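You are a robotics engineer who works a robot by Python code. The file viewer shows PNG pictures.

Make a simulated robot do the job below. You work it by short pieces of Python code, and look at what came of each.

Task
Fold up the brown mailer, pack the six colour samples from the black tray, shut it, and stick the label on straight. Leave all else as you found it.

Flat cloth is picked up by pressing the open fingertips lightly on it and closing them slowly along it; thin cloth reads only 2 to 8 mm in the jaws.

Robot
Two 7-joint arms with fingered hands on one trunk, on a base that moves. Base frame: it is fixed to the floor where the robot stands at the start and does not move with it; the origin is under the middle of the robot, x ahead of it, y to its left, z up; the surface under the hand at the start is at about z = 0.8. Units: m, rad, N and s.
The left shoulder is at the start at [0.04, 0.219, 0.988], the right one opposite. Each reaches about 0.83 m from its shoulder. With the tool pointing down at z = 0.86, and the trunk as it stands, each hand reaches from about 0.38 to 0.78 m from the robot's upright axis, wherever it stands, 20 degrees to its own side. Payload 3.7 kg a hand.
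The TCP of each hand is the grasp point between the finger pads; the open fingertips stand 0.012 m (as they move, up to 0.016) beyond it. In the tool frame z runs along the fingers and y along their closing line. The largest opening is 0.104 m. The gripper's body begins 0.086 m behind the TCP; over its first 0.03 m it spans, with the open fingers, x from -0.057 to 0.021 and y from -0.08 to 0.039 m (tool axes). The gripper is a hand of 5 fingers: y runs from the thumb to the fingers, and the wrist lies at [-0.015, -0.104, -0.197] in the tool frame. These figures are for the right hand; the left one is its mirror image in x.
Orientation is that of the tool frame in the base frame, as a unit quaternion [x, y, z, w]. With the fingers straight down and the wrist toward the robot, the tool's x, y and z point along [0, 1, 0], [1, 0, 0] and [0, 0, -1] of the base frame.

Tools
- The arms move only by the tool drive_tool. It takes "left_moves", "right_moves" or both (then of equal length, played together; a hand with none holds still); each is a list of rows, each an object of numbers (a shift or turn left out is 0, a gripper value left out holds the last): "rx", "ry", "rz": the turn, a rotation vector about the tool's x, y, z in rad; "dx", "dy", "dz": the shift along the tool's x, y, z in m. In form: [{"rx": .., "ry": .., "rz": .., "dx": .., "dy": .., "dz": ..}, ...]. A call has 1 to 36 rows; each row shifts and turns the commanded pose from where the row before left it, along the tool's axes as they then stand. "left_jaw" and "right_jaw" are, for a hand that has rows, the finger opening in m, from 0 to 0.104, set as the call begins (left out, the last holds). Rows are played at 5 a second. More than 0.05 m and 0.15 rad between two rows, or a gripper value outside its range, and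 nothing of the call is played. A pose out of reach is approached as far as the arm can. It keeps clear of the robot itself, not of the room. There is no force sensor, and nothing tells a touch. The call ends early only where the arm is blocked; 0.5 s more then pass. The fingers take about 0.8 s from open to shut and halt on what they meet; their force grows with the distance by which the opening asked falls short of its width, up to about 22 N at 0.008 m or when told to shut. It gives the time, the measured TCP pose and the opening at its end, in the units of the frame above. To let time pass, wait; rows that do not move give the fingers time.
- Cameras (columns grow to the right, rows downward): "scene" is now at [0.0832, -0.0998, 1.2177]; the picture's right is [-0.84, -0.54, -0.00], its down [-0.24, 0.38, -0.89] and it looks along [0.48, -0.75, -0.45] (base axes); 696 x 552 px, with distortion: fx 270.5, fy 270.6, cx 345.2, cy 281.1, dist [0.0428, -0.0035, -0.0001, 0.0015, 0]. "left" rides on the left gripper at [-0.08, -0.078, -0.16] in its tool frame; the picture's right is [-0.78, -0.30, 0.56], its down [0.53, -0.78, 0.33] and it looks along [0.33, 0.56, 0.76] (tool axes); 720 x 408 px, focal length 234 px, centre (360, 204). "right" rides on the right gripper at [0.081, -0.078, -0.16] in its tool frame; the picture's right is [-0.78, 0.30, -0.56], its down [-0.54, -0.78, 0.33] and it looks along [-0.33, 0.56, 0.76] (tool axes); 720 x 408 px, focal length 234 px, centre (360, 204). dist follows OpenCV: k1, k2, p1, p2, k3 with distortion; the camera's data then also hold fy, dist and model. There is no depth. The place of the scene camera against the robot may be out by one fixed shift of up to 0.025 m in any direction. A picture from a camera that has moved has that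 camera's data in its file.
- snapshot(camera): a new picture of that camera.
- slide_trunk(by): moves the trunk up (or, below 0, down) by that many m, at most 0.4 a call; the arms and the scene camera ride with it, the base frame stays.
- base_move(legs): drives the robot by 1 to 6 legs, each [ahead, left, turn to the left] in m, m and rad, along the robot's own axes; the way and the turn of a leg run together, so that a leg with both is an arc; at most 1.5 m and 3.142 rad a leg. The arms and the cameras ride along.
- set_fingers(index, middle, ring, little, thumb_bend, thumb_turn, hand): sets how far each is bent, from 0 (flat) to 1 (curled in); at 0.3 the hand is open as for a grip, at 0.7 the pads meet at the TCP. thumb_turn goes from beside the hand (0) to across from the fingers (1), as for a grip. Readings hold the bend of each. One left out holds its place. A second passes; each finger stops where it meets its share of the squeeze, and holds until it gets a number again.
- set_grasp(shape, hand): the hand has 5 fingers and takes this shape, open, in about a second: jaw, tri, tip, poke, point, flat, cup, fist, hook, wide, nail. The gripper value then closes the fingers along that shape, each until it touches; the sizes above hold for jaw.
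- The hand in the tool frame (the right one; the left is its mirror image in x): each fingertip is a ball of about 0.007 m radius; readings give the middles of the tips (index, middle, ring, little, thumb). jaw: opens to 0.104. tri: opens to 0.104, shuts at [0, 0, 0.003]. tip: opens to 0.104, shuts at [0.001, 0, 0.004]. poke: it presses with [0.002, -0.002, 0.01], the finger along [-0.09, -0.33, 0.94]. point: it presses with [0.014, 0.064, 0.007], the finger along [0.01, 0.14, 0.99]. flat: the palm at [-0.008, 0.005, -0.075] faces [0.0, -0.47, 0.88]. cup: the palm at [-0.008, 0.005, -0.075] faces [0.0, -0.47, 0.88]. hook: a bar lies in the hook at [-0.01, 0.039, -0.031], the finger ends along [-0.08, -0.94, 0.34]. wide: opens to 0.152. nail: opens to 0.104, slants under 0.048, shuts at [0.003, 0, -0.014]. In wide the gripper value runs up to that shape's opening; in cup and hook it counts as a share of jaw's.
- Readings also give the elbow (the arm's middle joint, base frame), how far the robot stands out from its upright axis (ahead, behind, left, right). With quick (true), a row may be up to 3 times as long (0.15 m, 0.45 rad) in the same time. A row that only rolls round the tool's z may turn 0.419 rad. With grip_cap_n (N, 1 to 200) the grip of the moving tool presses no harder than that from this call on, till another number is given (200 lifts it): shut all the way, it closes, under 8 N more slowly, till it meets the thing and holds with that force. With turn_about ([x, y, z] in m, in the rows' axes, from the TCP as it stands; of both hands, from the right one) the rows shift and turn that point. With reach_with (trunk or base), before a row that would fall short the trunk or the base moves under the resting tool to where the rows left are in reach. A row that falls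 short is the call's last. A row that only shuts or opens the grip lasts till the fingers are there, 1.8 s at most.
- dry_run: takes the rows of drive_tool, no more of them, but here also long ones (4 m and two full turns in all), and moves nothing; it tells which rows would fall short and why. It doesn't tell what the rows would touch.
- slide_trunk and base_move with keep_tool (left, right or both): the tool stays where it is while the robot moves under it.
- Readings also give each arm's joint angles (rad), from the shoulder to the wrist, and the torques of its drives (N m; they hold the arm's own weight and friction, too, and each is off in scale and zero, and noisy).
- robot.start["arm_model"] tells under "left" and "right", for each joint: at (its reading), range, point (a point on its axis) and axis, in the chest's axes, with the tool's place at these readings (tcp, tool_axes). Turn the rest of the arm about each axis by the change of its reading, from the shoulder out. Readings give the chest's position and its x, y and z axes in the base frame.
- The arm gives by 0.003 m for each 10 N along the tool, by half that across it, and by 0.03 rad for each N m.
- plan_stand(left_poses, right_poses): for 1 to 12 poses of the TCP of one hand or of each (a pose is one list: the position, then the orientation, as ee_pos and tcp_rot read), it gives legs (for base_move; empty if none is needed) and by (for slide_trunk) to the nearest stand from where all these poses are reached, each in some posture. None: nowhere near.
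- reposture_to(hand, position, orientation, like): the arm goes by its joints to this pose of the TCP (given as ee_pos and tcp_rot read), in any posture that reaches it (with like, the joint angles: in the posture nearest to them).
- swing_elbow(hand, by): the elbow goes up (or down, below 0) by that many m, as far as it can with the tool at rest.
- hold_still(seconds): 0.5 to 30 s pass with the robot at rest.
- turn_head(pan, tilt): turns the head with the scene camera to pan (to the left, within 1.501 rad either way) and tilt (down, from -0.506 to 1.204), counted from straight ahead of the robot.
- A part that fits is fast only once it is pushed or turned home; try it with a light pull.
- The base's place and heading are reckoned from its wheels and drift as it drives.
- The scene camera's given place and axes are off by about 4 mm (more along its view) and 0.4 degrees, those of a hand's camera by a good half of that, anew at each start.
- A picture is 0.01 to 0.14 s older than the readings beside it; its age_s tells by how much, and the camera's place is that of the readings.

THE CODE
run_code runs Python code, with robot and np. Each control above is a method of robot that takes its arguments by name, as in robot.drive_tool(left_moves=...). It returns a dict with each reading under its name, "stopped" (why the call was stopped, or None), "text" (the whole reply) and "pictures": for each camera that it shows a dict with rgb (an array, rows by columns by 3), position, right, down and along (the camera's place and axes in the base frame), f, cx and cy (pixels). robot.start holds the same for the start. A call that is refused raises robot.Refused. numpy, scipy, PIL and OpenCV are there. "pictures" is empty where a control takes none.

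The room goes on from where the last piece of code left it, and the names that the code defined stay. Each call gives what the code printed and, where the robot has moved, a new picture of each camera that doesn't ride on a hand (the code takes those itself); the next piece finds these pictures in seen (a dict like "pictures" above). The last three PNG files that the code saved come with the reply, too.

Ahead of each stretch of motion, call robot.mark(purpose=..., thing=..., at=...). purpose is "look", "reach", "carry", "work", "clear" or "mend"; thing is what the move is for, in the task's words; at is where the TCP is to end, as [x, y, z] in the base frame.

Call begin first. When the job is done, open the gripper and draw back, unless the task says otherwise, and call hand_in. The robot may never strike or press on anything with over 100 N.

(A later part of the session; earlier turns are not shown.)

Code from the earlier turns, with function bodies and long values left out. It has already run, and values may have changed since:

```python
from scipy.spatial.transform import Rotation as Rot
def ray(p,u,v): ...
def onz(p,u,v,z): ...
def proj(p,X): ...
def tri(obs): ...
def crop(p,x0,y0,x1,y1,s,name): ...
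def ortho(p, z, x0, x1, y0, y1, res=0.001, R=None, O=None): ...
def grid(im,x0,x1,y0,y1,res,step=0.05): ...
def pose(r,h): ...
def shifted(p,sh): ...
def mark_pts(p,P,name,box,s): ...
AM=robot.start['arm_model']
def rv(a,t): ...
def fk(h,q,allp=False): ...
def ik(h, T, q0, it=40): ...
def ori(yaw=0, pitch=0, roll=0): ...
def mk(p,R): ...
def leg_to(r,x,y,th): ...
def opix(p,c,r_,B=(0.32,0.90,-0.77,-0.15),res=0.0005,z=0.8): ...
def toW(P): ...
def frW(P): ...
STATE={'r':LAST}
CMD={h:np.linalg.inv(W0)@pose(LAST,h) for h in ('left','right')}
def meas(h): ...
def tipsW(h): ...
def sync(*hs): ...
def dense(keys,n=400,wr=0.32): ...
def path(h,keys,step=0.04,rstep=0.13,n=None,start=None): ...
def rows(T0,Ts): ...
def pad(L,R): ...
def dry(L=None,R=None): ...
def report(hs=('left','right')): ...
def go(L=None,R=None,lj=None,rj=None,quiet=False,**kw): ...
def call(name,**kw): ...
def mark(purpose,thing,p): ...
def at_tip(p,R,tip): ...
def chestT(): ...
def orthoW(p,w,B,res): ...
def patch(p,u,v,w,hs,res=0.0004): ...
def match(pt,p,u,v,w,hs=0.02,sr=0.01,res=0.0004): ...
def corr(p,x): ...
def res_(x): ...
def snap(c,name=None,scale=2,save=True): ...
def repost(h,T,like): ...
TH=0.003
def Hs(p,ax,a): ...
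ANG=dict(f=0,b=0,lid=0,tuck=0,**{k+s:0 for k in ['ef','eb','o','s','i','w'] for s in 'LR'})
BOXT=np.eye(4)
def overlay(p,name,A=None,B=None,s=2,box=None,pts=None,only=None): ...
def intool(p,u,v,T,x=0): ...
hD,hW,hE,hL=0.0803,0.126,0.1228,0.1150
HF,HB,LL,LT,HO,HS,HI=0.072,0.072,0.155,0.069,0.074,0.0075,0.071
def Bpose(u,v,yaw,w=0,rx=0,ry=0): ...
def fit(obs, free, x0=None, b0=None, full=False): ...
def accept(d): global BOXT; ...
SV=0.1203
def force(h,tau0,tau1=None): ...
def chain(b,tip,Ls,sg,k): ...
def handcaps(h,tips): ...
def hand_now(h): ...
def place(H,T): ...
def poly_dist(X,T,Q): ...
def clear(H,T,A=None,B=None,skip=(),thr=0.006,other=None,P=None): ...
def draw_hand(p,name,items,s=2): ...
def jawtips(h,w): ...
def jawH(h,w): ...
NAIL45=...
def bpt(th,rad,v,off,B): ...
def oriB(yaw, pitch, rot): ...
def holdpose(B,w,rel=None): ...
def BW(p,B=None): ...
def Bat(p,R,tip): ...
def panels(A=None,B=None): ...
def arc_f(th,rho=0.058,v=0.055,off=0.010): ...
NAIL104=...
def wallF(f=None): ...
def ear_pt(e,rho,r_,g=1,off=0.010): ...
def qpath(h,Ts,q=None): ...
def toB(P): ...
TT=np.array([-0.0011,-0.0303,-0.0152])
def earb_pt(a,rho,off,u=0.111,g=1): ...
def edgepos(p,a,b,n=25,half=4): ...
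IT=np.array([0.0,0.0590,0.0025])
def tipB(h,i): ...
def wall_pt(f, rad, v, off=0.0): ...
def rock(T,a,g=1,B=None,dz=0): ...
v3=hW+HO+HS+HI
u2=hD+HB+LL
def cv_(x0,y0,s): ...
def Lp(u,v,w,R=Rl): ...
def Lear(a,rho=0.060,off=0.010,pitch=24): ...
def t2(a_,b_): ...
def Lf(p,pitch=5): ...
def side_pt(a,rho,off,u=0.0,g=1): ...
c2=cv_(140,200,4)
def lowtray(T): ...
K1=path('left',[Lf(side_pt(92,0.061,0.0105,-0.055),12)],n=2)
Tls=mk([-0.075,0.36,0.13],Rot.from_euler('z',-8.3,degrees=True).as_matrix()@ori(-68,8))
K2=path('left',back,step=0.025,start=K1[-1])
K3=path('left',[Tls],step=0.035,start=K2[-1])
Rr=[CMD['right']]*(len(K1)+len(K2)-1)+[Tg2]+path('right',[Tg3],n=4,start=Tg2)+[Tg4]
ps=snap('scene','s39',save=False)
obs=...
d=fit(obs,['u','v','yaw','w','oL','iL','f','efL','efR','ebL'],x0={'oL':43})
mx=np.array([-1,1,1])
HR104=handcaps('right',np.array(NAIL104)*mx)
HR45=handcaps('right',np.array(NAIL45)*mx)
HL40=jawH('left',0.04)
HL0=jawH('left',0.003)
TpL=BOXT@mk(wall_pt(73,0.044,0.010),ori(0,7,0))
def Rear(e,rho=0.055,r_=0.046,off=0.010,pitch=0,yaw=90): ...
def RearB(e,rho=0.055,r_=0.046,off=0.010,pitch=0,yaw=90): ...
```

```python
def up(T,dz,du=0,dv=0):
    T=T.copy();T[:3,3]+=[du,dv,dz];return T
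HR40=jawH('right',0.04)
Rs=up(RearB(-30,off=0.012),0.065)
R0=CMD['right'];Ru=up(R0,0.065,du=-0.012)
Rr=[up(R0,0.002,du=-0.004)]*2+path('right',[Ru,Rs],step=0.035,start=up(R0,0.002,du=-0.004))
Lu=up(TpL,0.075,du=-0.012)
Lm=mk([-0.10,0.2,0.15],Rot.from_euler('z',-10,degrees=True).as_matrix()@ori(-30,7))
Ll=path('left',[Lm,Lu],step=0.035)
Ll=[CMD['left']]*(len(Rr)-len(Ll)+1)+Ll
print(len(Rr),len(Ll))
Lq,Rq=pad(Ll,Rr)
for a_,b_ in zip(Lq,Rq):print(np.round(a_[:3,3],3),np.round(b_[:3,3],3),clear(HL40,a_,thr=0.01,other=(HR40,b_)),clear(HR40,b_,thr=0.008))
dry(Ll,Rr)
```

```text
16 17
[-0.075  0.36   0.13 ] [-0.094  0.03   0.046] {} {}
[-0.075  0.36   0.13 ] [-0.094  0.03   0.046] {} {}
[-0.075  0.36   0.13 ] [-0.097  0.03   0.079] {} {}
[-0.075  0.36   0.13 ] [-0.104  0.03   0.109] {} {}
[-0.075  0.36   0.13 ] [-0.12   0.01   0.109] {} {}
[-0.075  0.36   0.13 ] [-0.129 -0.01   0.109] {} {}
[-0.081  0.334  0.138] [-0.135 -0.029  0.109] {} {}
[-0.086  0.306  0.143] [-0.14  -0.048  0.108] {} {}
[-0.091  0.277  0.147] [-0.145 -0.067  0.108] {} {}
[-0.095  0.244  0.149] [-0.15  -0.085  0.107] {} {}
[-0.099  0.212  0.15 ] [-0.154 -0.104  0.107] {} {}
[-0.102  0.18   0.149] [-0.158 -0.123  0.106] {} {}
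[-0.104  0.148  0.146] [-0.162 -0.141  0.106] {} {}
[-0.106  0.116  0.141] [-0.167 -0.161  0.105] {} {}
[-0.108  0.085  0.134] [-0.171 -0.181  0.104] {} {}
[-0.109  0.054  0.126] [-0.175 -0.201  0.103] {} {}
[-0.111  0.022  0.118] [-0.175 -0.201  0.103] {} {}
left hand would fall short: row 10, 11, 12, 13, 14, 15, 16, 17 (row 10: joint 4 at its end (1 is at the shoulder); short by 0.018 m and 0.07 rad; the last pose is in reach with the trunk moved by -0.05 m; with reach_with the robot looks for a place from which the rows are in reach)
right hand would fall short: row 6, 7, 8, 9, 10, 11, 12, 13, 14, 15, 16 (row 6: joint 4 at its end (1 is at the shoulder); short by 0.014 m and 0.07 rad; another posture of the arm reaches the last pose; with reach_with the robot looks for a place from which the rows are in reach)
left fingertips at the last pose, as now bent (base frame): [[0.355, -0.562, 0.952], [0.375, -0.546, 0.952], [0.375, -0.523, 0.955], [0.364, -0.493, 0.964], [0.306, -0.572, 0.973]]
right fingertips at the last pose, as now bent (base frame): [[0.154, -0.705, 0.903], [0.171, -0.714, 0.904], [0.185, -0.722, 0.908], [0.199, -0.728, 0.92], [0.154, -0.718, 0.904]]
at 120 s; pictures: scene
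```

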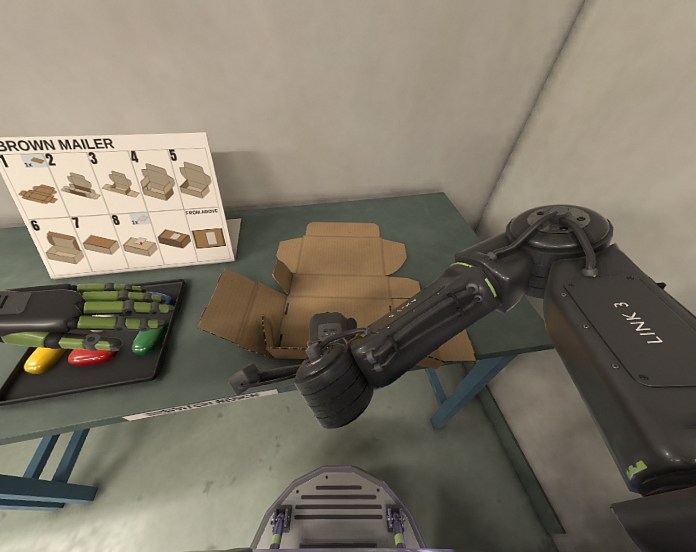

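```python
def wr(h,T):return (T@np.r_[-0.015 if h=='right' else 0.015,-0.104,-0.197,1])[:3]
def sh(h):return (chestT()@np.r_[0.039,-0.217 if h=='right' else 0.217,0.001,1])[:3]
def wd(h,T):return np.linalg.norm(wr(h,T)-sh(h))
def qq(h,Ts,q=None,every=2):
    q=np.array(STATE['r'][h+'_joint angles'] if q is None else q);C=chestT();Ci=np.linalg.inv(C);lo,hi=np.array(AM[h]['range']).T
    for i,T in enumerate(Ts):
        q,e,pts=ik(h,Ci@T,q)
        if i%every==0 or i==len(Ts)-1 or e>0.001:print(i,np.round(T[:3,3],3),'wd',round(wd(h,T),3),q.round(2),'E' if e>0.001 else '','margin',round(float(np.minimum(q-lo,hi-q).min()),2))
    return q
print(sh('right'),sh('left'),wd('right',R0),wd('right',Ru),wd('right',Rs),wd('right',RearB(-30)),wd('left',TpL),wd('left',Lu))
Rz=lambda a:Rot.from_euler('z',a,degrees=True).as_matrix()
Ru=mk([-0.094,0.028,0.105],Rz(-10)@ori(18,5))
Rm=mk([-0.085,-0.04,0.112],Rz(-10)@ori(62,3))
Rs=up(RearB(-28,off=0.012),0.06)
Rr=[up(R0,0.002,du=-0.003)]*2+path('right',[Ru,Rm,mk([-0.115,-0.14,0.108],Rz(-10)@ori(92,2)),Rs],step=0.035,start=up(R0,0.002,du=-0.003))
qq('right',Rr)
Lu=mk(up(TpL,0.068,du=-0.004)[:3,3],Rz(-10)@ori(-15,7))
Lm=mk([-0.06,0.2,0.145],Rz(-10)@ori(-55,7))
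Ll=path('left',[Lm,Lu],step=0.035)
qq('left',Ll+path('left',[TpL],start=Lu,step=0.02))
Ll=[CMD['left']]*(len(Rr)-len(Ll))+Ll
Lq,Rq=pad(Ll,Rr)
for a_,b_ in zip(Lq,Rq):
    x,y=clear(HL40,a_,thr=0.01,other=(HR40,b_)),clear(HR40,b_,thr=0.008)
    if x or y:print(np.round(a_[:3,3],3),np.round(b_[:3,3],3),x,y)
dry(Ll,Rr)
```

```text
[-0.4283 -0.1592  0.3213] [-0.3655  0.2702  0.3204] 0.2934443755723572 0.27057832019636363 0.29091571320646814 0.30429414031417995 0.27251508965504834 0.2496627510347212
0 [-0.093  0.03   0.046] wd 0.291 [ 1.5   0.19 -1.88  2.29  0.62 -1.74  2.05]  margin 0.23
2 [-0.094  0.029  0.081] wd 0.277 [ 1.58  0.25 -1.8   2.34  0.72 -1.67  1.95]  margin 0.17
4 [-0.093  0.023  0.108] wd 0.264 [ 1.66  0.4  -1.75  2.39  0.79 -1.44  1.67]  margin 0.13
6 [-0.089  0.004  0.111] wd 0.263 [ 1.7   0.59 -1.78  2.39  0.84 -1.14  1.33]  margin 0.12
8 [-0.086 -0.025  0.112] wd 0.276 [ 1.76  0.77 -1.85  2.34  1.04 -0.84  0.87]  margin 0.17
10 [-0.087 -0.057  0.112] wd 0.298 [ 1.84  0.88 -1.95  2.26  1.44 -0.65  0.25]  margin 0.25
12 [-0.097 -0.095  0.11 ] wd 0.319 [ 1.83  1.   -1.94  2.18  1.88 -0.71 -0.45]  margin 0.34
14 [-0.125 -0.155  0.107] wd 0.322 [ 1.8   1.19 -1.92  2.17  2.05 -0.89 -0.82]  margin 0.35
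16 [-0.173 -0.203  0.099] wd 0.293 [ 1.83  1.44 -1.94  2.28  2.01 -0.99 -0.88]  margin 0.24
0 [-0.069  0.327  0.135] wd 0.334 [ 1.1   1.75 -1.16  2.13  2.24 -0.96 -1.  ]  margin 0.38
2 [-0.062  0.261  0.143] wd 0.299 [ 1.09  1.59 -1.07  2.26  1.96 -0.89 -0.55]  margin 0.25
4 [-0.06   0.193  0.145] wd 0.267 [ 1.13  1.37 -1.06  2.38  1.56 -0.92  0.01]  margin 0.14
6 [-0.067  0.126  0.14 ] wd 0.238 [ 1.18  1.09 -1.12  2.48  1.12 -1.13  0.61]  margin 0.03
8 [-0.083  0.067  0.127] wd 0.224 [ 1.2   0.72 -1.24  2.51  0.77 -1.52  1.11] E margin 0.0
10 [-0.103  0.022  0.111] wd 0.239 [ 1.19  0.39 -1.38  2.47  0.57 -1.89  1.46]  margin 0.05
12 [-0.1    0.022  0.077] wd 0.253 [ 1.12  0.35 -1.48  2.42  0.43 -1.95  1.57]  margin 0.06
14 [-0.099  0.022  0.043] wd 0.273 [ 1.05  0.32 -1.55  2.34  0.32 -1.99  1.67]  margin 0.02
[-0.075  0.36   0.13 ] [-0.093  0.03   0.046] {} {'t1-f': 8}
[-0.075  0.36   0.13 ] [-0.093  0.03   0.046] {} {'t1-f': 8}
[-0.075  0.36   0.13 ] [-0.094  0.029  0.081] {} {'t2-f': 8}
left hand would fall short: row 15, 16, 17 (row 15: joint 4 at its end (1 is at the shoulder); short by 0.029 m and 0.122 rad; the last pose is in reach with the trunk moved by -0.05 m; with reach_with the robot looks for a place from which the rows are in reach)
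left fingertips at the last pose, as now bent (base frame): [[0.348, -0.582, 0.945], [0.372, -0.572, 0.945], [0.378, -0.55, 0.948], [0.375, -0.518, 0.957], [0.299, -0.579, 0.966]]
right fingertips at the last pose, as now bent (base frame): [[0.155, -0.706, 0.899], [0.172, -0.715, 0.9], [0.186, -0.724, 0.904], [0.199, -0.73, 0.916], [0.155, -0.719, 0.9]]
at 120 s; pictures: scene
```

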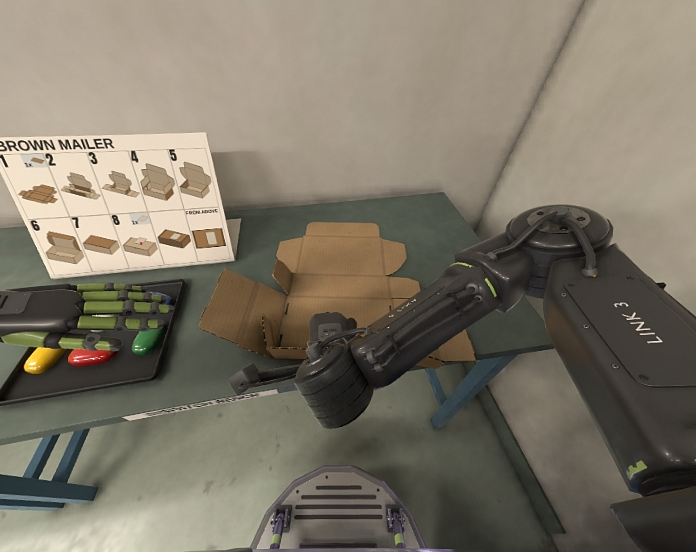

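```python
TpL=BOXT@mk(wall_pt(75,0.045,-0.003),ori(0,4,0))
Lu=mk(up(TpL,0.058,du=-0.002,dv=-0.004)[:3,3],Rz(-10)@ori(-8,3))
Lm=mk([-0.01,0.2,0.14],Rz(-10)@ori(-68,5));Lm2=mk([-0.045,0.045,0.122],Rz(-10)@ori(-42,3))
Ll=path('left',[Lm,Lm2,Lu],step=0.035)
Ld=path('left',[TpL],start=Lu,step=0.02);Lr=path('left',[rock(TpL,4,g=-1),rock(TpL,9,g=-1)],start=TpL,n=4)
qq('left',Ll+Ld+Lr)
Ll=[CMD['left']]*(len(Rr)-len(Ll))+Ll
Lq,Rq=pad(Ll,Rr)
for a_,b_ in zip(Lq,Rq):
    x,y=clear(HL40,a_,thr=0.01,other=(HR40,b_)),clear(HR40,b_,thr=0.008)
    if x or y:print(np.round(a_[:3,3],3),np.round(b_[:3,3],3),x,y)
for e in (110,130,144):print(clear(HR104,RearB(e),A={'efR':e},thr=0.004,other=(HL0,TpL)),clear(HL0,TpL,A={'efR':e},thr=0.01))
dry(Ll+Ld+Lr,Rr)
```

```text
0 [-0.056  0.333  0.134] wd 0.352 [ 1.1   1.69 -1.15  2.06  2.24 -1.02 -1.03]  margin 0.45
2 [-0.024  0.272  0.139] wd 0.354 [ 1.13  1.46 -1.08  2.05  2.04 -1.05 -0.75]  margin 0.46
4 [-0.01   0.207  0.14 ] wd 0.35 [ 1.19  1.24 -1.09  2.06  1.84 -1.06 -0.49]  margin 0.45
6 [-0.016  0.141  0.137] wd 0.33 [ 1.24  1.07 -1.16  2.14  1.58 -1.05 -0.11]  margin 0.37
8 [-0.032  0.075  0.128] wd 0.303 [ 1.29  0.86 -1.25  2.24  1.19 -1.13  0.46]  margin 0.28
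10 [-0.053  0.034  0.119] wd 0.284 [ 1.29  0.66 -1.32  2.31  0.9  -1.36  0.94]  margin 0.21
12 [-0.077  0.013  0.11 ] wd 0.273 [ 1.28  0.46 -1.38  2.34  0.74 -1.65  1.31]  margin 0.17
14 [-0.102  0.005  0.102] wd 0.27 [ 1.25  0.29 -1.43  2.35  0.66 -1.94  1.62]  margin 0.06
16 [-0.1    0.008  0.063] wd 0.279 [ 1.18  0.28 -1.54  2.32  0.52 -1.95  1.71]  margin 0.06
18 [-0.099  0.011  0.049] wd 0.278 [ 1.14  0.31 -1.57  2.32  0.46 -1.92  1.76]  margin 0.08
20 [-0.099  0.015  0.059] wd 0.264 [ 1.13  0.37 -1.53  2.38  0.46 -1.87  1.77]  margin 0.14
21 [-0.098  0.018  0.064] wd 0.257 [ 1.13  0.41 -1.51  2.4   0.46 -1.84  1.78]  margin 0.11
[-0.075  0.36   0.13 ] [-0.093  0.03   0.046] {} {'t1-f': 8}
[-0.075  0.36   0.13 ] [-0.093  0.03   0.046] {} {'t1-f': 8}
[-0.056  0.333  0.134] [-0.094  0.029  0.081] {} {'t2-f': 8}
{'i1-efR': 1, 'i2-efR': 1} {'i2-f': 0, 'm2-f': 0, 'r2-f': 2, 'l2-f': 6, 't1-f': -4, 't2-f': -1}
{'i1-efR': 2, 'i2-efR': 1} {'i2-f': 0, 'm2-f': 0, 'r2-f': 2, 'l2-f': 6, 't1-f': -4, 't2-f': -1}
{'i1-efR': 2, 'i2-efR': 1} {'i2-f': 0, 'm2-f': 0, 'r2-f': 2, 'l2-f': 6, 't1-f': -4, 't2-f': -1}
every row is in reach
left fingertips at the last pose, as now bent (base frame): [[0.37, -0.566, 0.895], [0.39, -0.55, 0.891], [0.39, -0.527, 0.891], [0.38, -0.496, 0.897], [0.324, -0.573, 0.922]]
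right fingertips at the last pose, as now bent (base frame): [[0.155, -0.706, 0.899], [0.172, -0.715, 0.9], [0.186, -0.724, 0.904], [0.199, -0.73, 0.916], [0.155, -0.719, 0.9]]
at 120 s; pictures: scene
```

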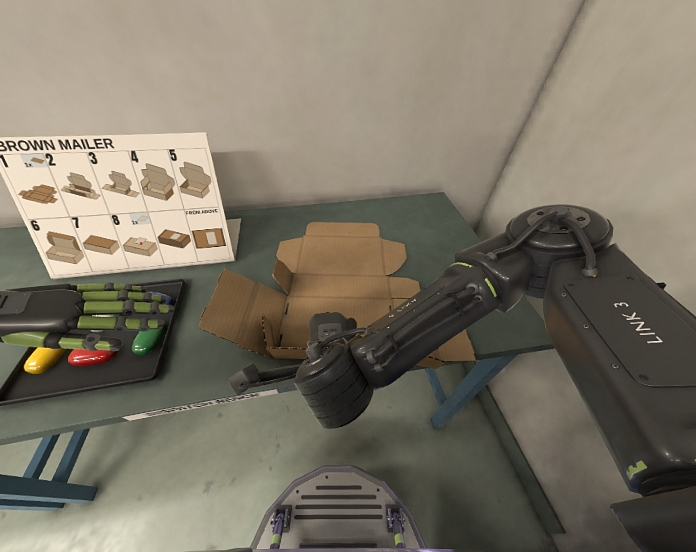

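```python
mark('reach','brown mailer, front wall and front right ear',Lu[:3,3])
call('set_grasp',shape='jaw',hand='left')
go(Ll,Rr,lj=0.045,rj=0.04)
call('set_grasp',shape='nail',hand='right')
ps=snap('scene','s40',save=False);pr=snap('right','r40');pl=snap('left','l40')
overlay(pl,'l40');overlay(pr,'r40');overlay(ps,'s40',s=4,box=(160,200,520,400))
```

```text
left pos [-0.1049  0.0058  0.103 ] err mm [-3.3  0.6  0.9] rot 0.012 w 0.0429 q [ 1.29  0.3  -1.44  2.38  0.69 -1.94  1.66] elb [-0.06  0.3   0.23]
   tips [[-79.0, -8.3, 101.0], [-72.9, 8.1, 100.8], [-68.1, 22.8, 104.1], [-60.8, 36.3, 117.0], [-132.8, 15.2, 97.9]]
right pos [-0.1792 -0.2023  0.0983] err mm [-5.7  0.5 -0.5] rot 0.012 w 0.0404 q [ 1.79  1.46 -1.88  2.31  1.99 -1.01 -0.83] elb [-0.42 -0.48  0.32]
   tips [[-180.0, -174.3, 94.7], [-162.9, -177.8, 94.7], [-147.2, -181.0, 98.8], [-132.8, -181.5, 110.4], [-185.0, -229.5, 94.6]]
at 126 s; pictures: scene, l40.png, r40.png, s40.png
```

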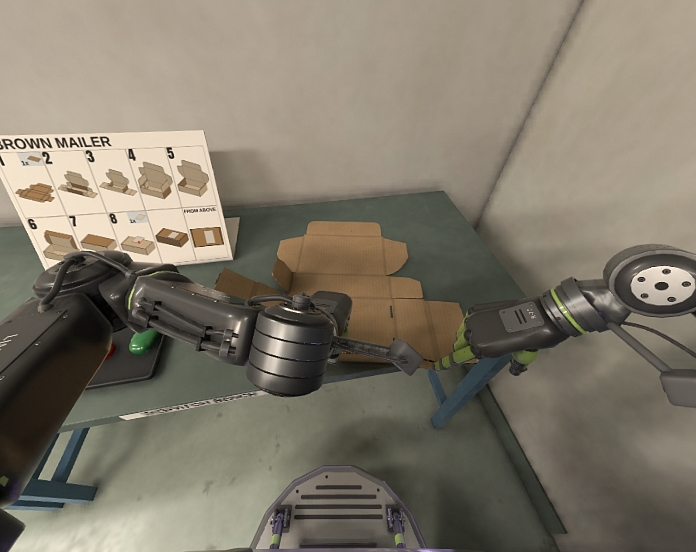

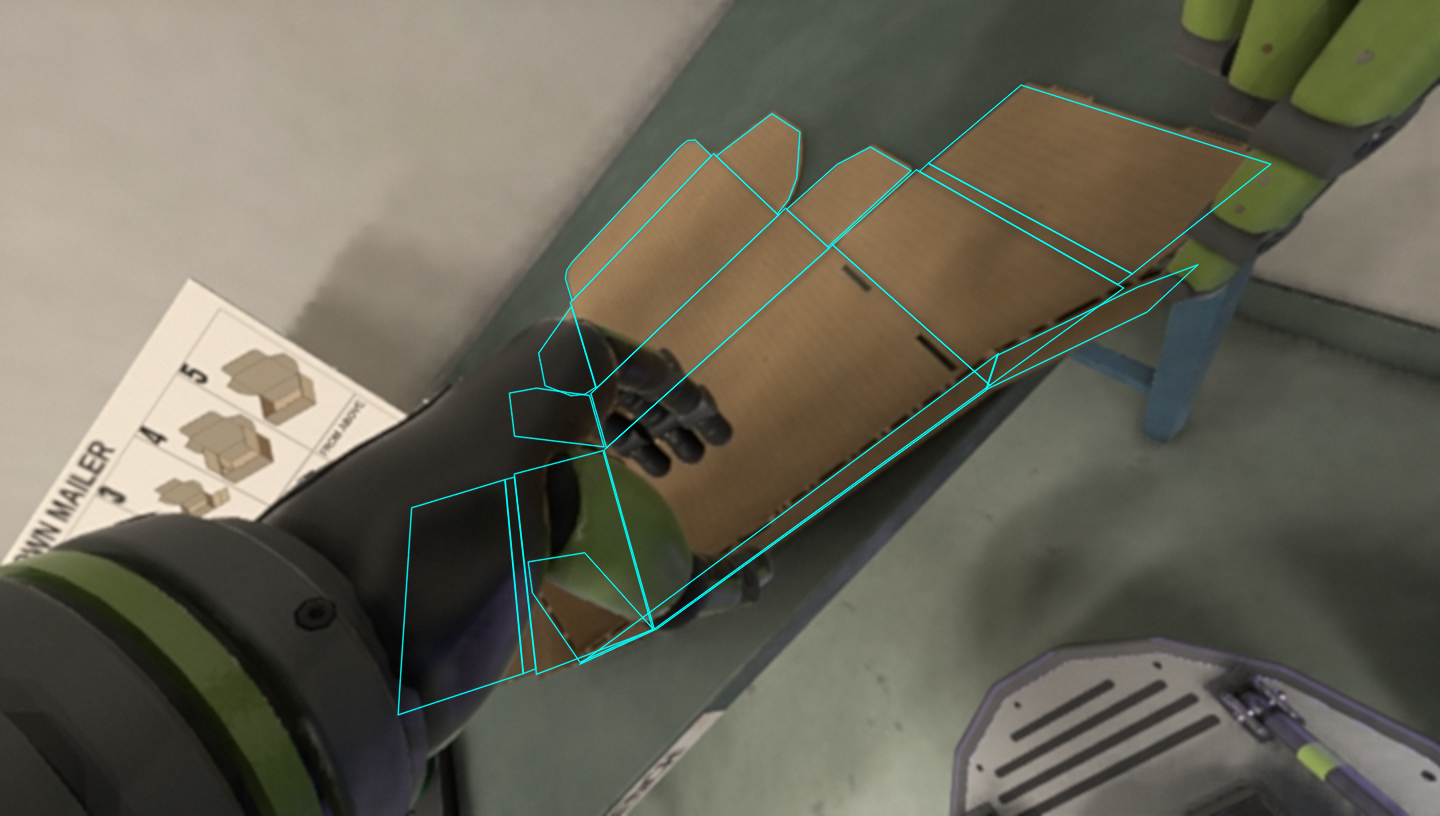

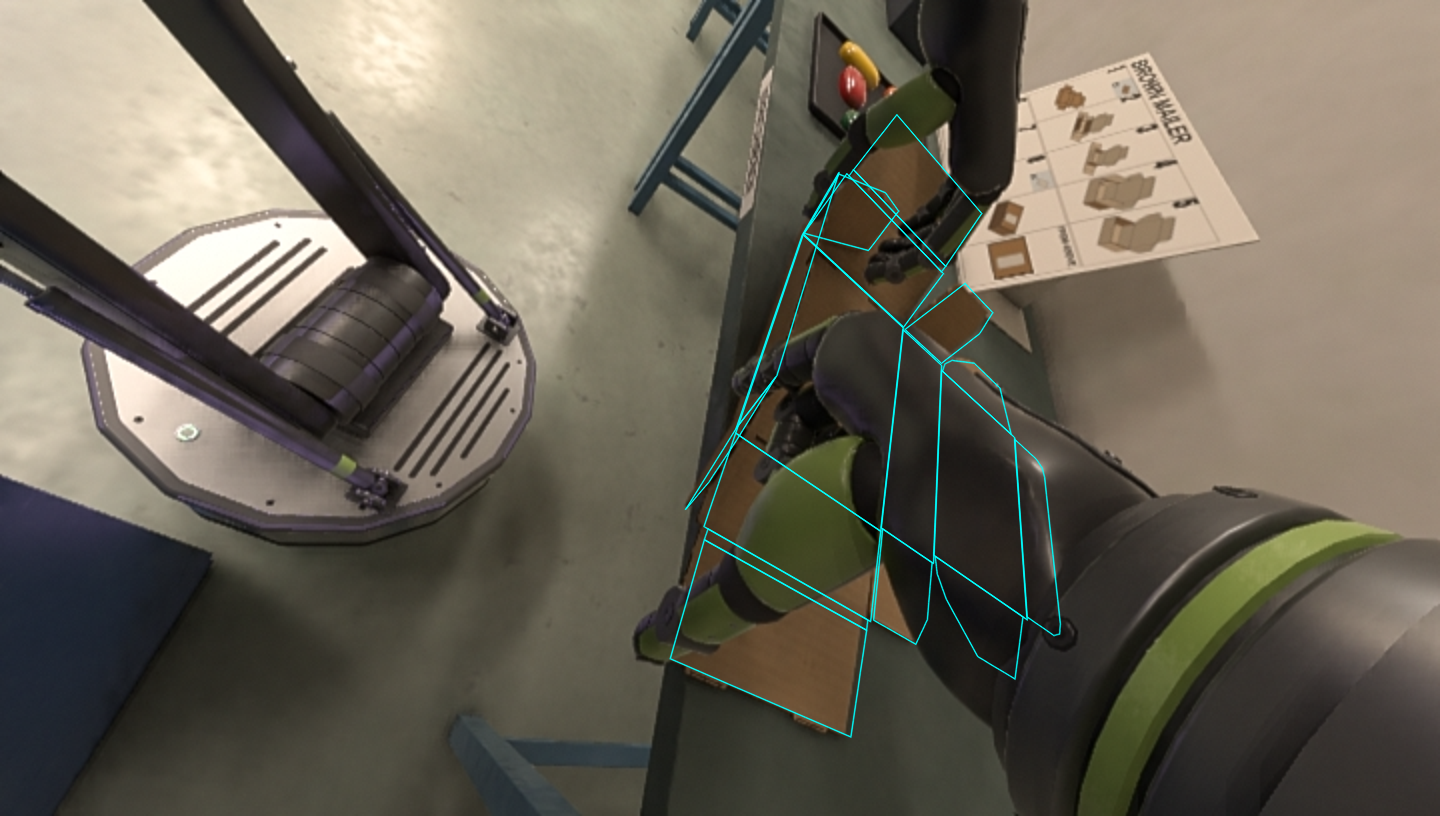

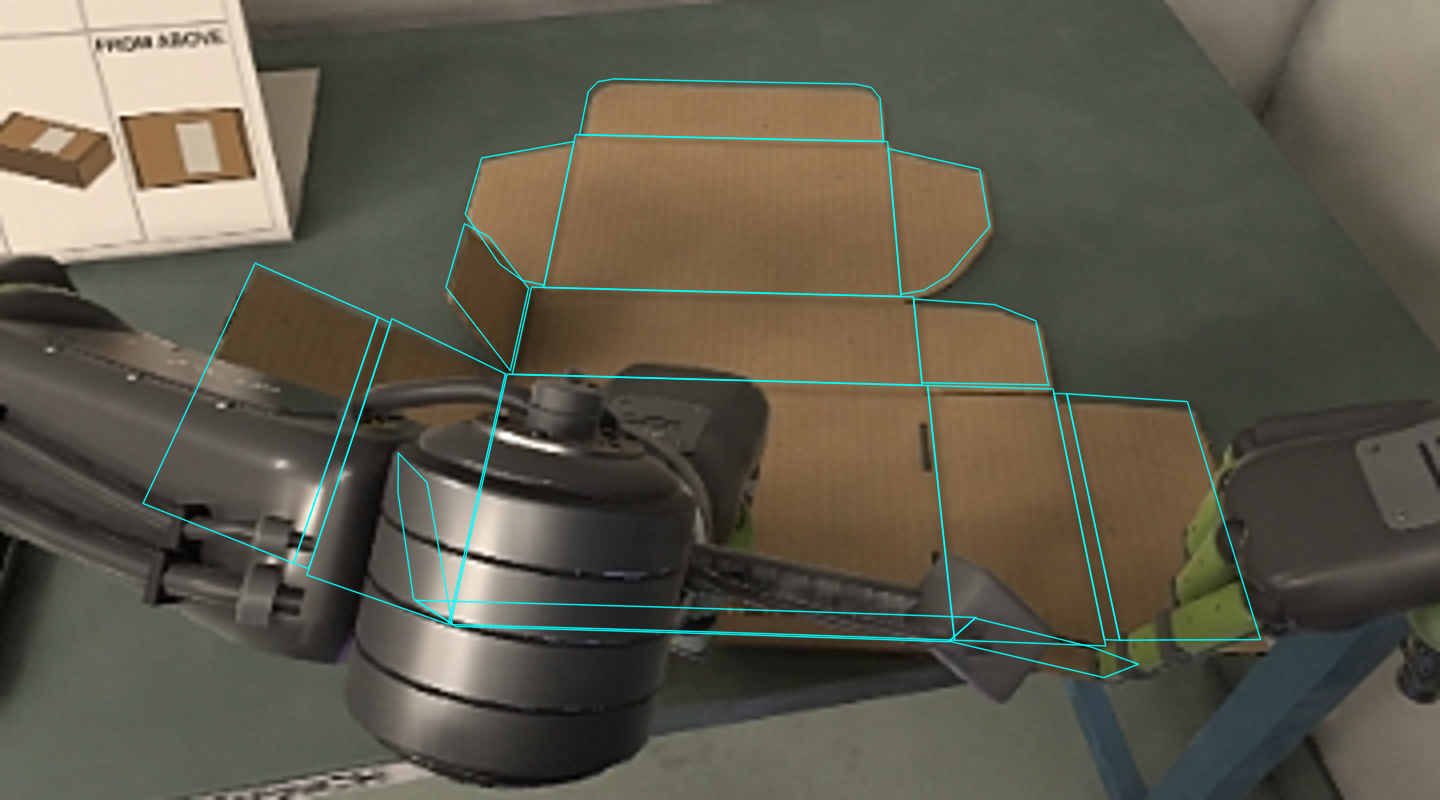

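```python
c3=cv_(160,200,4)
obs=[('l40','base',(0.0585,-SV,TH),845,268),('l40','base',(0.0265,-SV,TH),869,289),('l40','base',(-0.0265,-SV,TH),920,338),('l40','base',(-0.0585,-SV,TH),955,367),('l40','iR',(0.0737,-v3),1027,82),
('l40','f',((-hD-HF,hE),(-hD-HF,-hE)),800,500),('l40','f',((-hD-HF,hE),(-hD-HF,-hE)),900,422),('l40','efR',((-hD-0.070,-hE),(-hD-0.067,-hE-0.051)),1100,299),
('s40','base',(0.0585,-SV,TH),*c3(924,425)),('s40','base',(0.0265,-SV,TH),*c3(928,470)),('s40','iR',(-0.0737,-v3),*c3(1268,651)),('s40','iR',(0.0737,-v3),*c3(1193,408)),('s40','iL',(0.0737,v3),*c3(256,268))]
d=fit(obs,['u','v','yaw','f','efR','oL'])
report()
```

```text
{'u': -0.0119, 'v': -0.004, 'yaw': -10.3623, 'f': 76.8446, 'efR': -8.5537, 'oL': 40.4144} res [-0.1 -1.4  0.7 -0.1  0.5 -1.2  1.4  1.3  0.5  1.6  0.8 -0.8  0.  -0.6
 -1.5 -0.5 -1.2 -1.2 -0.5 -0.9 -0.  -0.7 -0.5]
left pos [-0.1049  0.0057  0.103 ] err mm [-3.3  0.5  0.9] rot 0.012 w 0.0429 q [ 1.29  0.3  -1.44  2.38  0.69 -1.93  1.66] elb [-0.06  0.3   0.23]
   tips [[-79.0, -8.4, 101.0], [-72.9, 8.0, 100.8], [-68.1, 22.7, 104.1], [-60.7, 36.3, 117.0], [-132.8, 15.1, 97.9]]
right pos [-0.1792 -0.2023  0.0983] err mm [-5.7  0.5 -0.5] rot 0.012 w 0.0981 q [ 1.79  1.46 -1.88  2.31  1.99 -1.   -0.83] elb [-0.42 -0.48  0.32]
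   tips [[-167.9, -145.0, 95.3], [-171.2, -208.0, 142.4], [-156.5, -215.3, 150.2], [-145.9, -218.7, 157.9], [-190.2, -260.3, 96.6]]
at 126 s; pictures: none, as the robot has not moved
```

```python
accept(d)
TpL=BOXT@mk(wall_pt(76,0.045,-0.003),ori(0,4,0))
Re0=RearB(-24,off=0.012)
print(clear(HR104,Re0,thr=0.012,other=(HL0,TpL)),clear(jawH('left',0.043),TpL,thr=0.012))
go(path('left',[TpL],step=0.018),path('right',[Re0],step=0.018))
go(L=[TpL],lj=0.0)
tauL0=np.array(STATE['r']['left_joint torques'])
```

```text
{'i1-efR': 12, 'm0-efR': 9, 'm1-efR': 10} {}
left pos [-0.1054  0.0077  0.0461] err mm [-1.8 -2.   1.8] rot 0.01 w 0.0429 q [ 1.4   0.26 -1.78  2.33  0.63 -1.83  2.  ] elb [-0.05  0.29  0.26]
   tips [[-77.8, -3.0, 44.6], [-73.9, 14.1, 44.4], [-71.1, 29.2, 47.7], [-65.8, 43.7, 60.7], [-134.2, 13.3, 40.5]]
right pos [-0.1765 -0.2064  0.0444] err mm [-2.5 -1.1  1.7] rot 0.007 w 0.0989 q [ 1.68  1.43 -1.97  2.26  1.9  -0.87 -0.92] elb [-0.41 -0.48  0.31]
   tips [[-165.6, -148.6, 43.6], [-169.1, -213.3, 91.5], [-153.6, -217.4, 99.7], [-142.2, -220.9, 106.4], [-187.5, -264.5, 42.7]]
left pos [-0.1052  0.0075  0.0459] err mm [-1.6 -2.2  1.6] rot 0.01 w 0.0002 q [ 1.4   0.26 -1.78  2.33  0.63 -1.83  2.  ] elb [-0.05  0.29  0.26]
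   tips [[-99.8, 1.8, 42.7], [-98.1, 16.0, 42.2], [-97.2, 34.6, 44.8], [-95.6, 49.3, 57.4], [-111.9, 9.0, 43.0]]
at 130 s; pictures: scene
```

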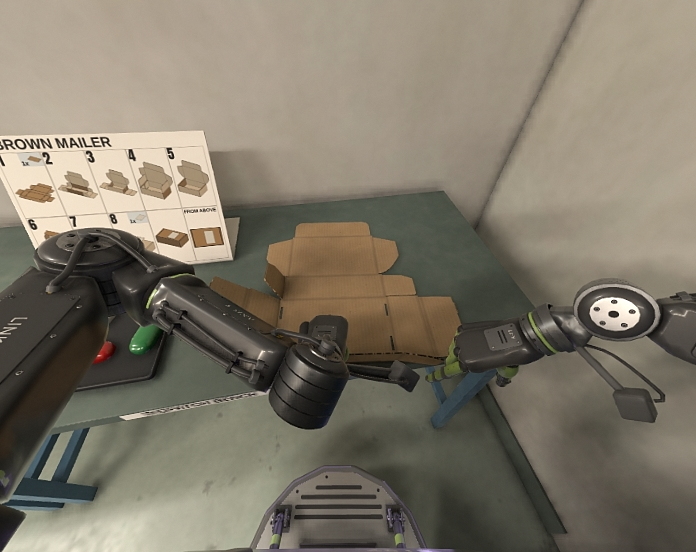

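```python
TdL=up(TpL,-0.007)
mark('work','brown mailer, front right ear',RearB(144)[:3,3])
go(L=[TdL]);print(force('left',tauL0))
ps=snap('scene','s41',save=False);pr=snap('right','r41');pl=snap('left','l41')
overlay(pl,'l41');overlay(pr,'r41');overlay(ps,'s41',s=4,box=(160,200,520,400))
```

```text
left pos [-0.1057  0.007   0.0446] err mm [-2.1 -2.7  7.3] rot 0.019 w 0.0002 q [ 1.4   0.26 -1.78  2.33  0.61 -1.83  2.  ] elb [-0.05  0.28  0.26]
   tips [[-101.9, 0.0, 41.0], [-99.5, 15.7, 41.1], [-99.0, 33.4, 44.8], [-96.3, 48.9, 55.8], [-113.7, 7.5, 40.3]]
[  2.5498   0.6112 -11.3791]
at 130 s; pictures: scene, l41.png, r41.png, s41.png
```

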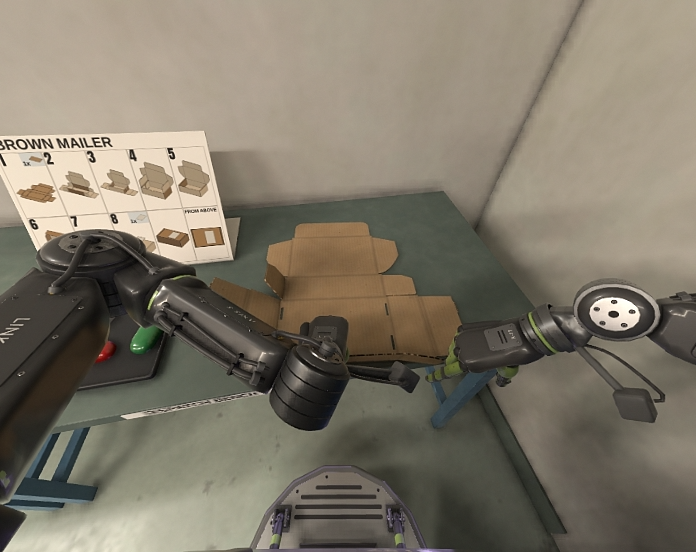

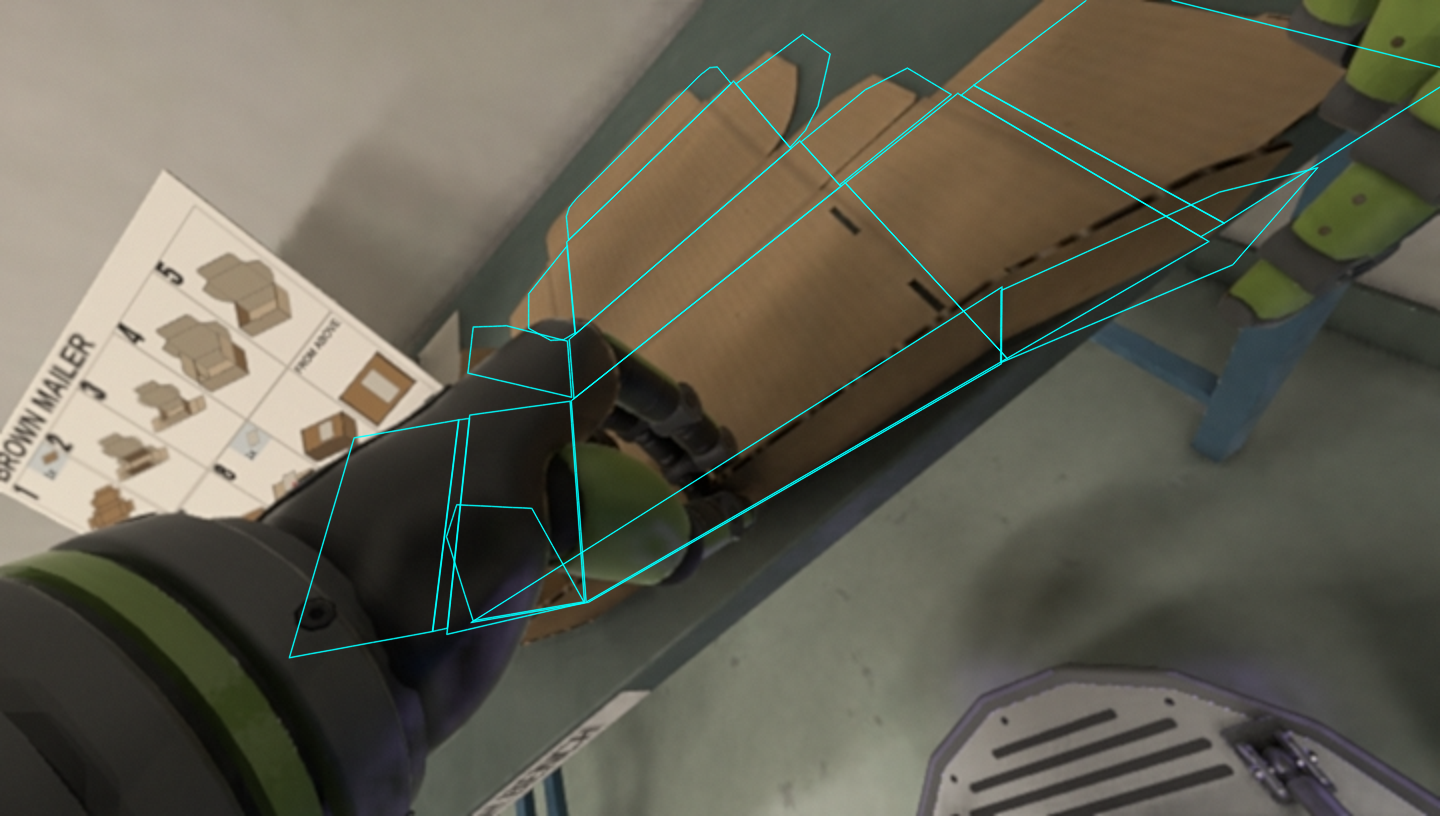

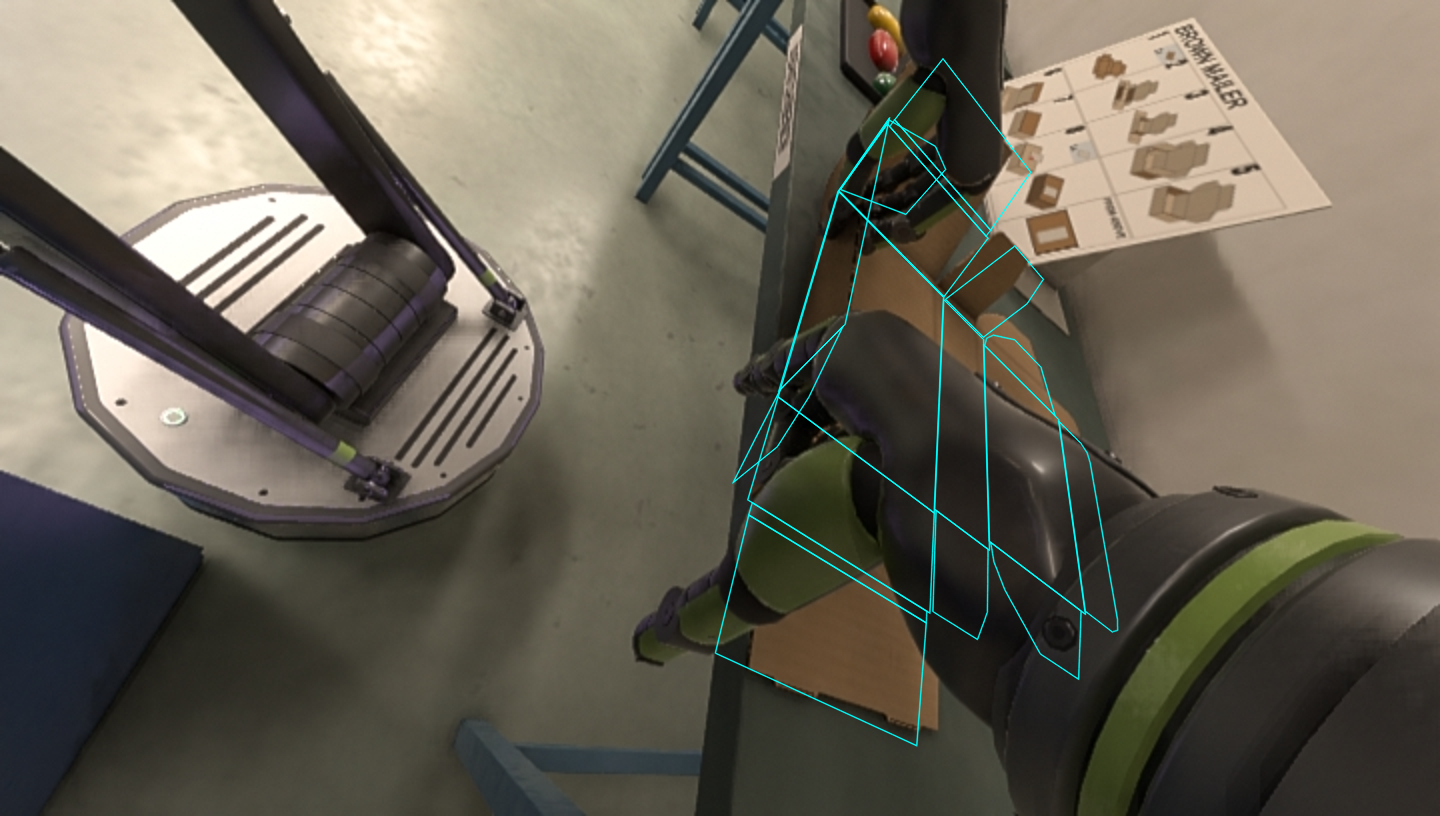

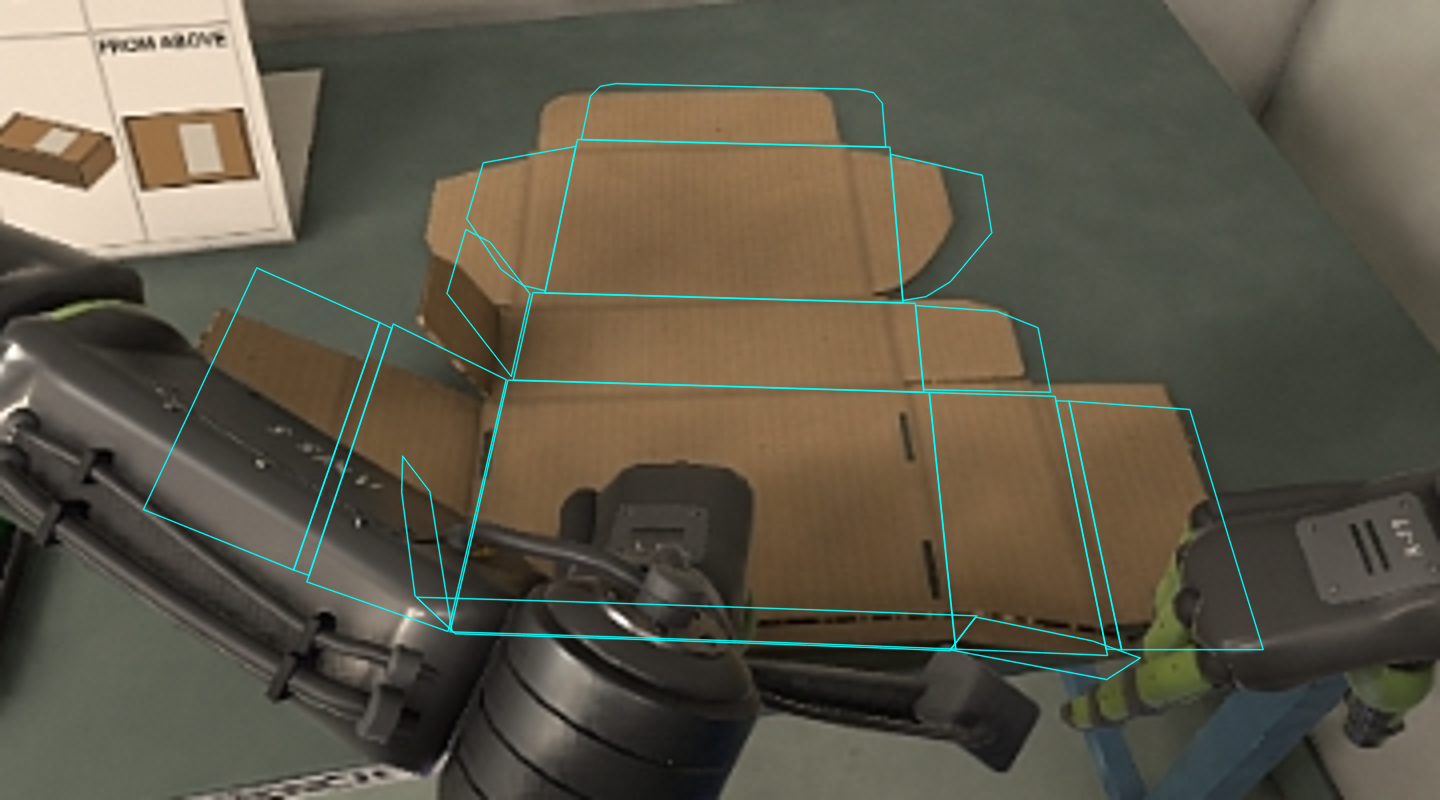

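```python
obs=[('l41','base',(0.0585,-SV,TH),833,209),('l41','base',(0.0265,-SV,TH),859,233),('l41','base',(-0.0265,-SV,TH),912,283),('l41','ebR',(hD+0.003,-hE-0.075),916,95),('l41','efR',(-hD-0.054,-hE-0.075),1292,145),
('l41','f',((-hD-HF,hE),(-hD-HF,-hE)),800,424),('l41','f',((-hD-HF,hE),(-hD-HF,-hE)),975,293),('l41','efR',((-hD-0.070,-hE),(-hD-0.067,-hE-0.051)),1125,214),
('r41','iR',(0.0737,-v3),938,729),('r41','iR',(-0.0737,-v3),750,669),
('s41','base',(0.0585,-SV,TH),*c3(903,413)),('s41','base',(0.0265,-SV,TH),*c3(911,461)),('s41','base',(-0.0265,-SV,TH),*c3(926,541)),('s41','base',(-0.0585,-SV,TH),*c3(936,598)),('s41','iR',(0.0737,-v3),*c3(1165,384)),('s41','iL',(0.0737,v3),*c3(219,310)),('s41','ebR',(hD+0.003,-hE-0.075),*c3(1025,374))]
d=fit(obs,['u','v','yaw','w','f','efR','oL'])
accept({k:d[k] for k in d if k!='w'})
HR104=hand_now('right');HLn=hand_now('left')
for e in (-15,20,50,80,110,130,144):
    T=RearB(e);print(e,np.round(T[:3,3],3),clear(HR104,T,A={'efR':max(e,ANG['efR'])},thr=0.006,other=(HLn,meas('left'))))
print(clear(HLn,meas('left'),A={'efR':146},thr=0.015))
```

```text
{'u': -0.015, 'v': 0.0013, 'yaw': -5.4758, 'w': 0.0004, 'f': 73.9496, 'efR': -9.2361, 'oL': 37.8015} res [-0.9 -0.  -0.6  0.   0.  -0.3  1.4  3.2  0.4 -0.4  0.6 -0.7  0.1  0.1
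  0.8 -1.5 -0.3  0.  -0.9  0.2 -1.5  0.3 -0.9  0.4 -1.3 -1.2 -0.8 -1.2
 -0.7  0.  -0.2]
-15 [-0.153 -0.219  0.043] {'i1-efR': 0, 'i2-efR': 2}
20 [-0.121 -0.227  0.052] {'i1-efR': -4, 'i2-efR': -3}
50 [-0.095 -0.217  0.06 ] {'i1-efR': -3, 'i2-efR': -2}
80 [-0.077 -0.195  0.064] {'i1-efR': -1, 'i2-efR': 0}
110 [-0.071 -0.166  0.065] {'i1-efR': 0, 'i2-efR': 0}
130 [-0.076 -0.148  0.063] {'i1-efR': 1, 'i2-efR': 0}
144 [-0.083 -0.136  0.061] {'i1-efR': 2, 'i2-efR': 0}
{'i1-f': 10, 'i2-f': -2, 'm1-f': 11, 'm2-f': -2, 'r1-f': 11, 'r2-f': -2, 'l1-f': 8, 'l2-f': 3, 't1-f': -6, 't2-f': -3}
at 130 s; pictures: none, as the robot has not moved
```

```python
K1=path('right',[RearB(e,r_=0.044) for e in list(range(-15,136,15))+[143]],step=0.016)
K2=path('right',[RearB(e,r_=0.044,off=0.011) for e in (128,110,92,78)]+[RearB(62,r_=0.044,off=0.018)],step=0.025,start=K1[-1])
TTr=TT*mx
def Rb_(p,pitch=24):return Bat(p,ori(90,pitch),TTr)
Rst=Rb_([0.111,-0.220,0.013])
K3=path('right',[Rb_([0.03,-0.27,0.055],10),Rb_([0.10,-0.228,0.03],21),Rst],step=0.03,start=K2[-1])
for T in K3:print(np.round(T[:3,3],3),clear(HR104,T,A={'efR':73},thr=0.008),clear(HR45,T,A={'efR':73},thr=0.008))
qq('right',K1+K2+K3,every=4)
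dry(R=K1+K2);
```

```text
[-0.065 -0.228  0.056] {} {}
[-0.039 -0.235  0.051] {} {}
[-0.012 -0.238  0.046] {} {}
[ 0.015 -0.233  0.041] {} {}
[ 0.039 -0.22   0.037] {} {}
[ 0.062 -0.205  0.029] {'t2-table': 1} {}
[ 0.079 -0.195  0.011] {'t1-table': -2, 't2-table': -21} {'t1-table': 4, 't2-table': 6}
0 [-0.162 -0.214  0.041] wd 0.322 [ 1.67  1.37 -1.97  2.17  1.99 -0.91 -1.06]  margin 0.35
4 [-0.107 -0.224  0.054] wd 0.372 [ 1.68  1.23 -1.92  1.96  2.11 -0.98 -1.14]  margin 0.55
8 [-0.071 -0.179  0.063] wd 0.386 [ 1.69  1.06 -1.91  1.91  2.11 -0.92 -1.03]  margin 0.61
12 [-0.072 -0.156  0.062] wd 0.379 [ 1.69  1.01 -1.92  1.94  2.08 -0.87 -0.96]  margin 0.57
16 [-0.065 -0.228  0.056] wd 0.415 [ 1.64  1.14 -1.89  1.78  2.23 -1.   -1.26]  margin 0.63
20 [ 0.039 -0.22   0.037] wd 0.528 [ 1.43  0.84 -1.75  1.19  2.58 -1.15 -1.63]  margin 0.28
22 [ 0.079 -0.195  0.011] wd 0.572 [ 1.31  0.64 -1.67  0.86  2.71 -1.27 -1.79]  margin 0.16
every row is in reach
right fingertips at the last pose, as now bent (base frame): [[0.258, -0.693, 0.861], [0.245, -0.756, 0.91], [0.259, -0.764, 0.918], [0.269, -0.769, 0.925], [0.218, -0.804, 0.861]]
at 130 s; pictures: scene
```

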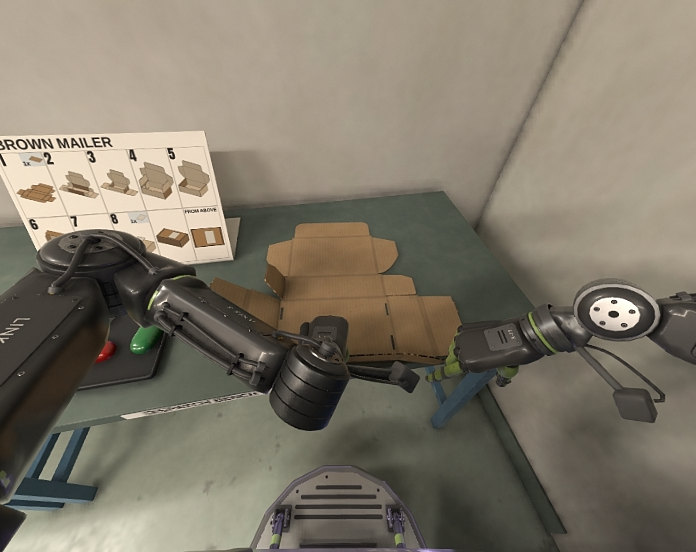

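```python
def Rb_(p,pitch=24,yaw=80):return Bat(p,ori(yaw,pitch),TTr)
Rst=Rb_([0.111,-0.220,0.014])
K3=path('right',[Rb_([0.03,-0.27,0.06],10,86),Rb_([0.10,-0.228,0.036],21),Rst],step=0.024,start=K2[-1])
go(R=K1)
pl=snap('left','l42');overlay(pl,'l42',A={'efR':143})
go(R=K2,quiet=True)
mark('reach','brown mailer, back right ear',Rst[:3,3])
go(R=K3,rj=0.045)
ps=snap('scene','s43',save=False);pl=snap('left','l43');pr=snap('right','r43',save=False)
ANG['efR']=72
overlay(pl,'l43');overlay(ps,'s43',s=4,box=(160,200,520,400))
```

```text
right pos [-0.0847 -0.1385  0.0608] err mm [-3.3 -1.6  1.7] rot 0.011 w 0.0908 q [ 1.66  1.   -1.9   2.01  1.99 -0.82 -0.84] elb [-0.28 -0.45  0.33]
   tips [[-78.9, -82.3, 59.2], [-76.8, -144.7, 107.9], [-61.0, -147.6, 116.1], [-49.3, -150.1, 122.8], [-91.0, -197.3, 59.1]]
right pos [ 0.0848 -0.1967  0.0138] err mm [ 0.2 -0.7  1.4] rot 0.007 w 0.0445 q [ 1.2   0.75 -1.45  1.06  2.53 -1.07 -1.59] elb [-0.23 -0.4   0.23]
   tips [[89.0, -176.8, 38.5], [86.7, -222.3, 54.6], [100.9, -230.9, 61.5], [111.3, -237.8, 66.6], [74.6, -228.6, 15.1]]
at 139 s; pictures: scene, l42.png, l43.png, s43.png
```

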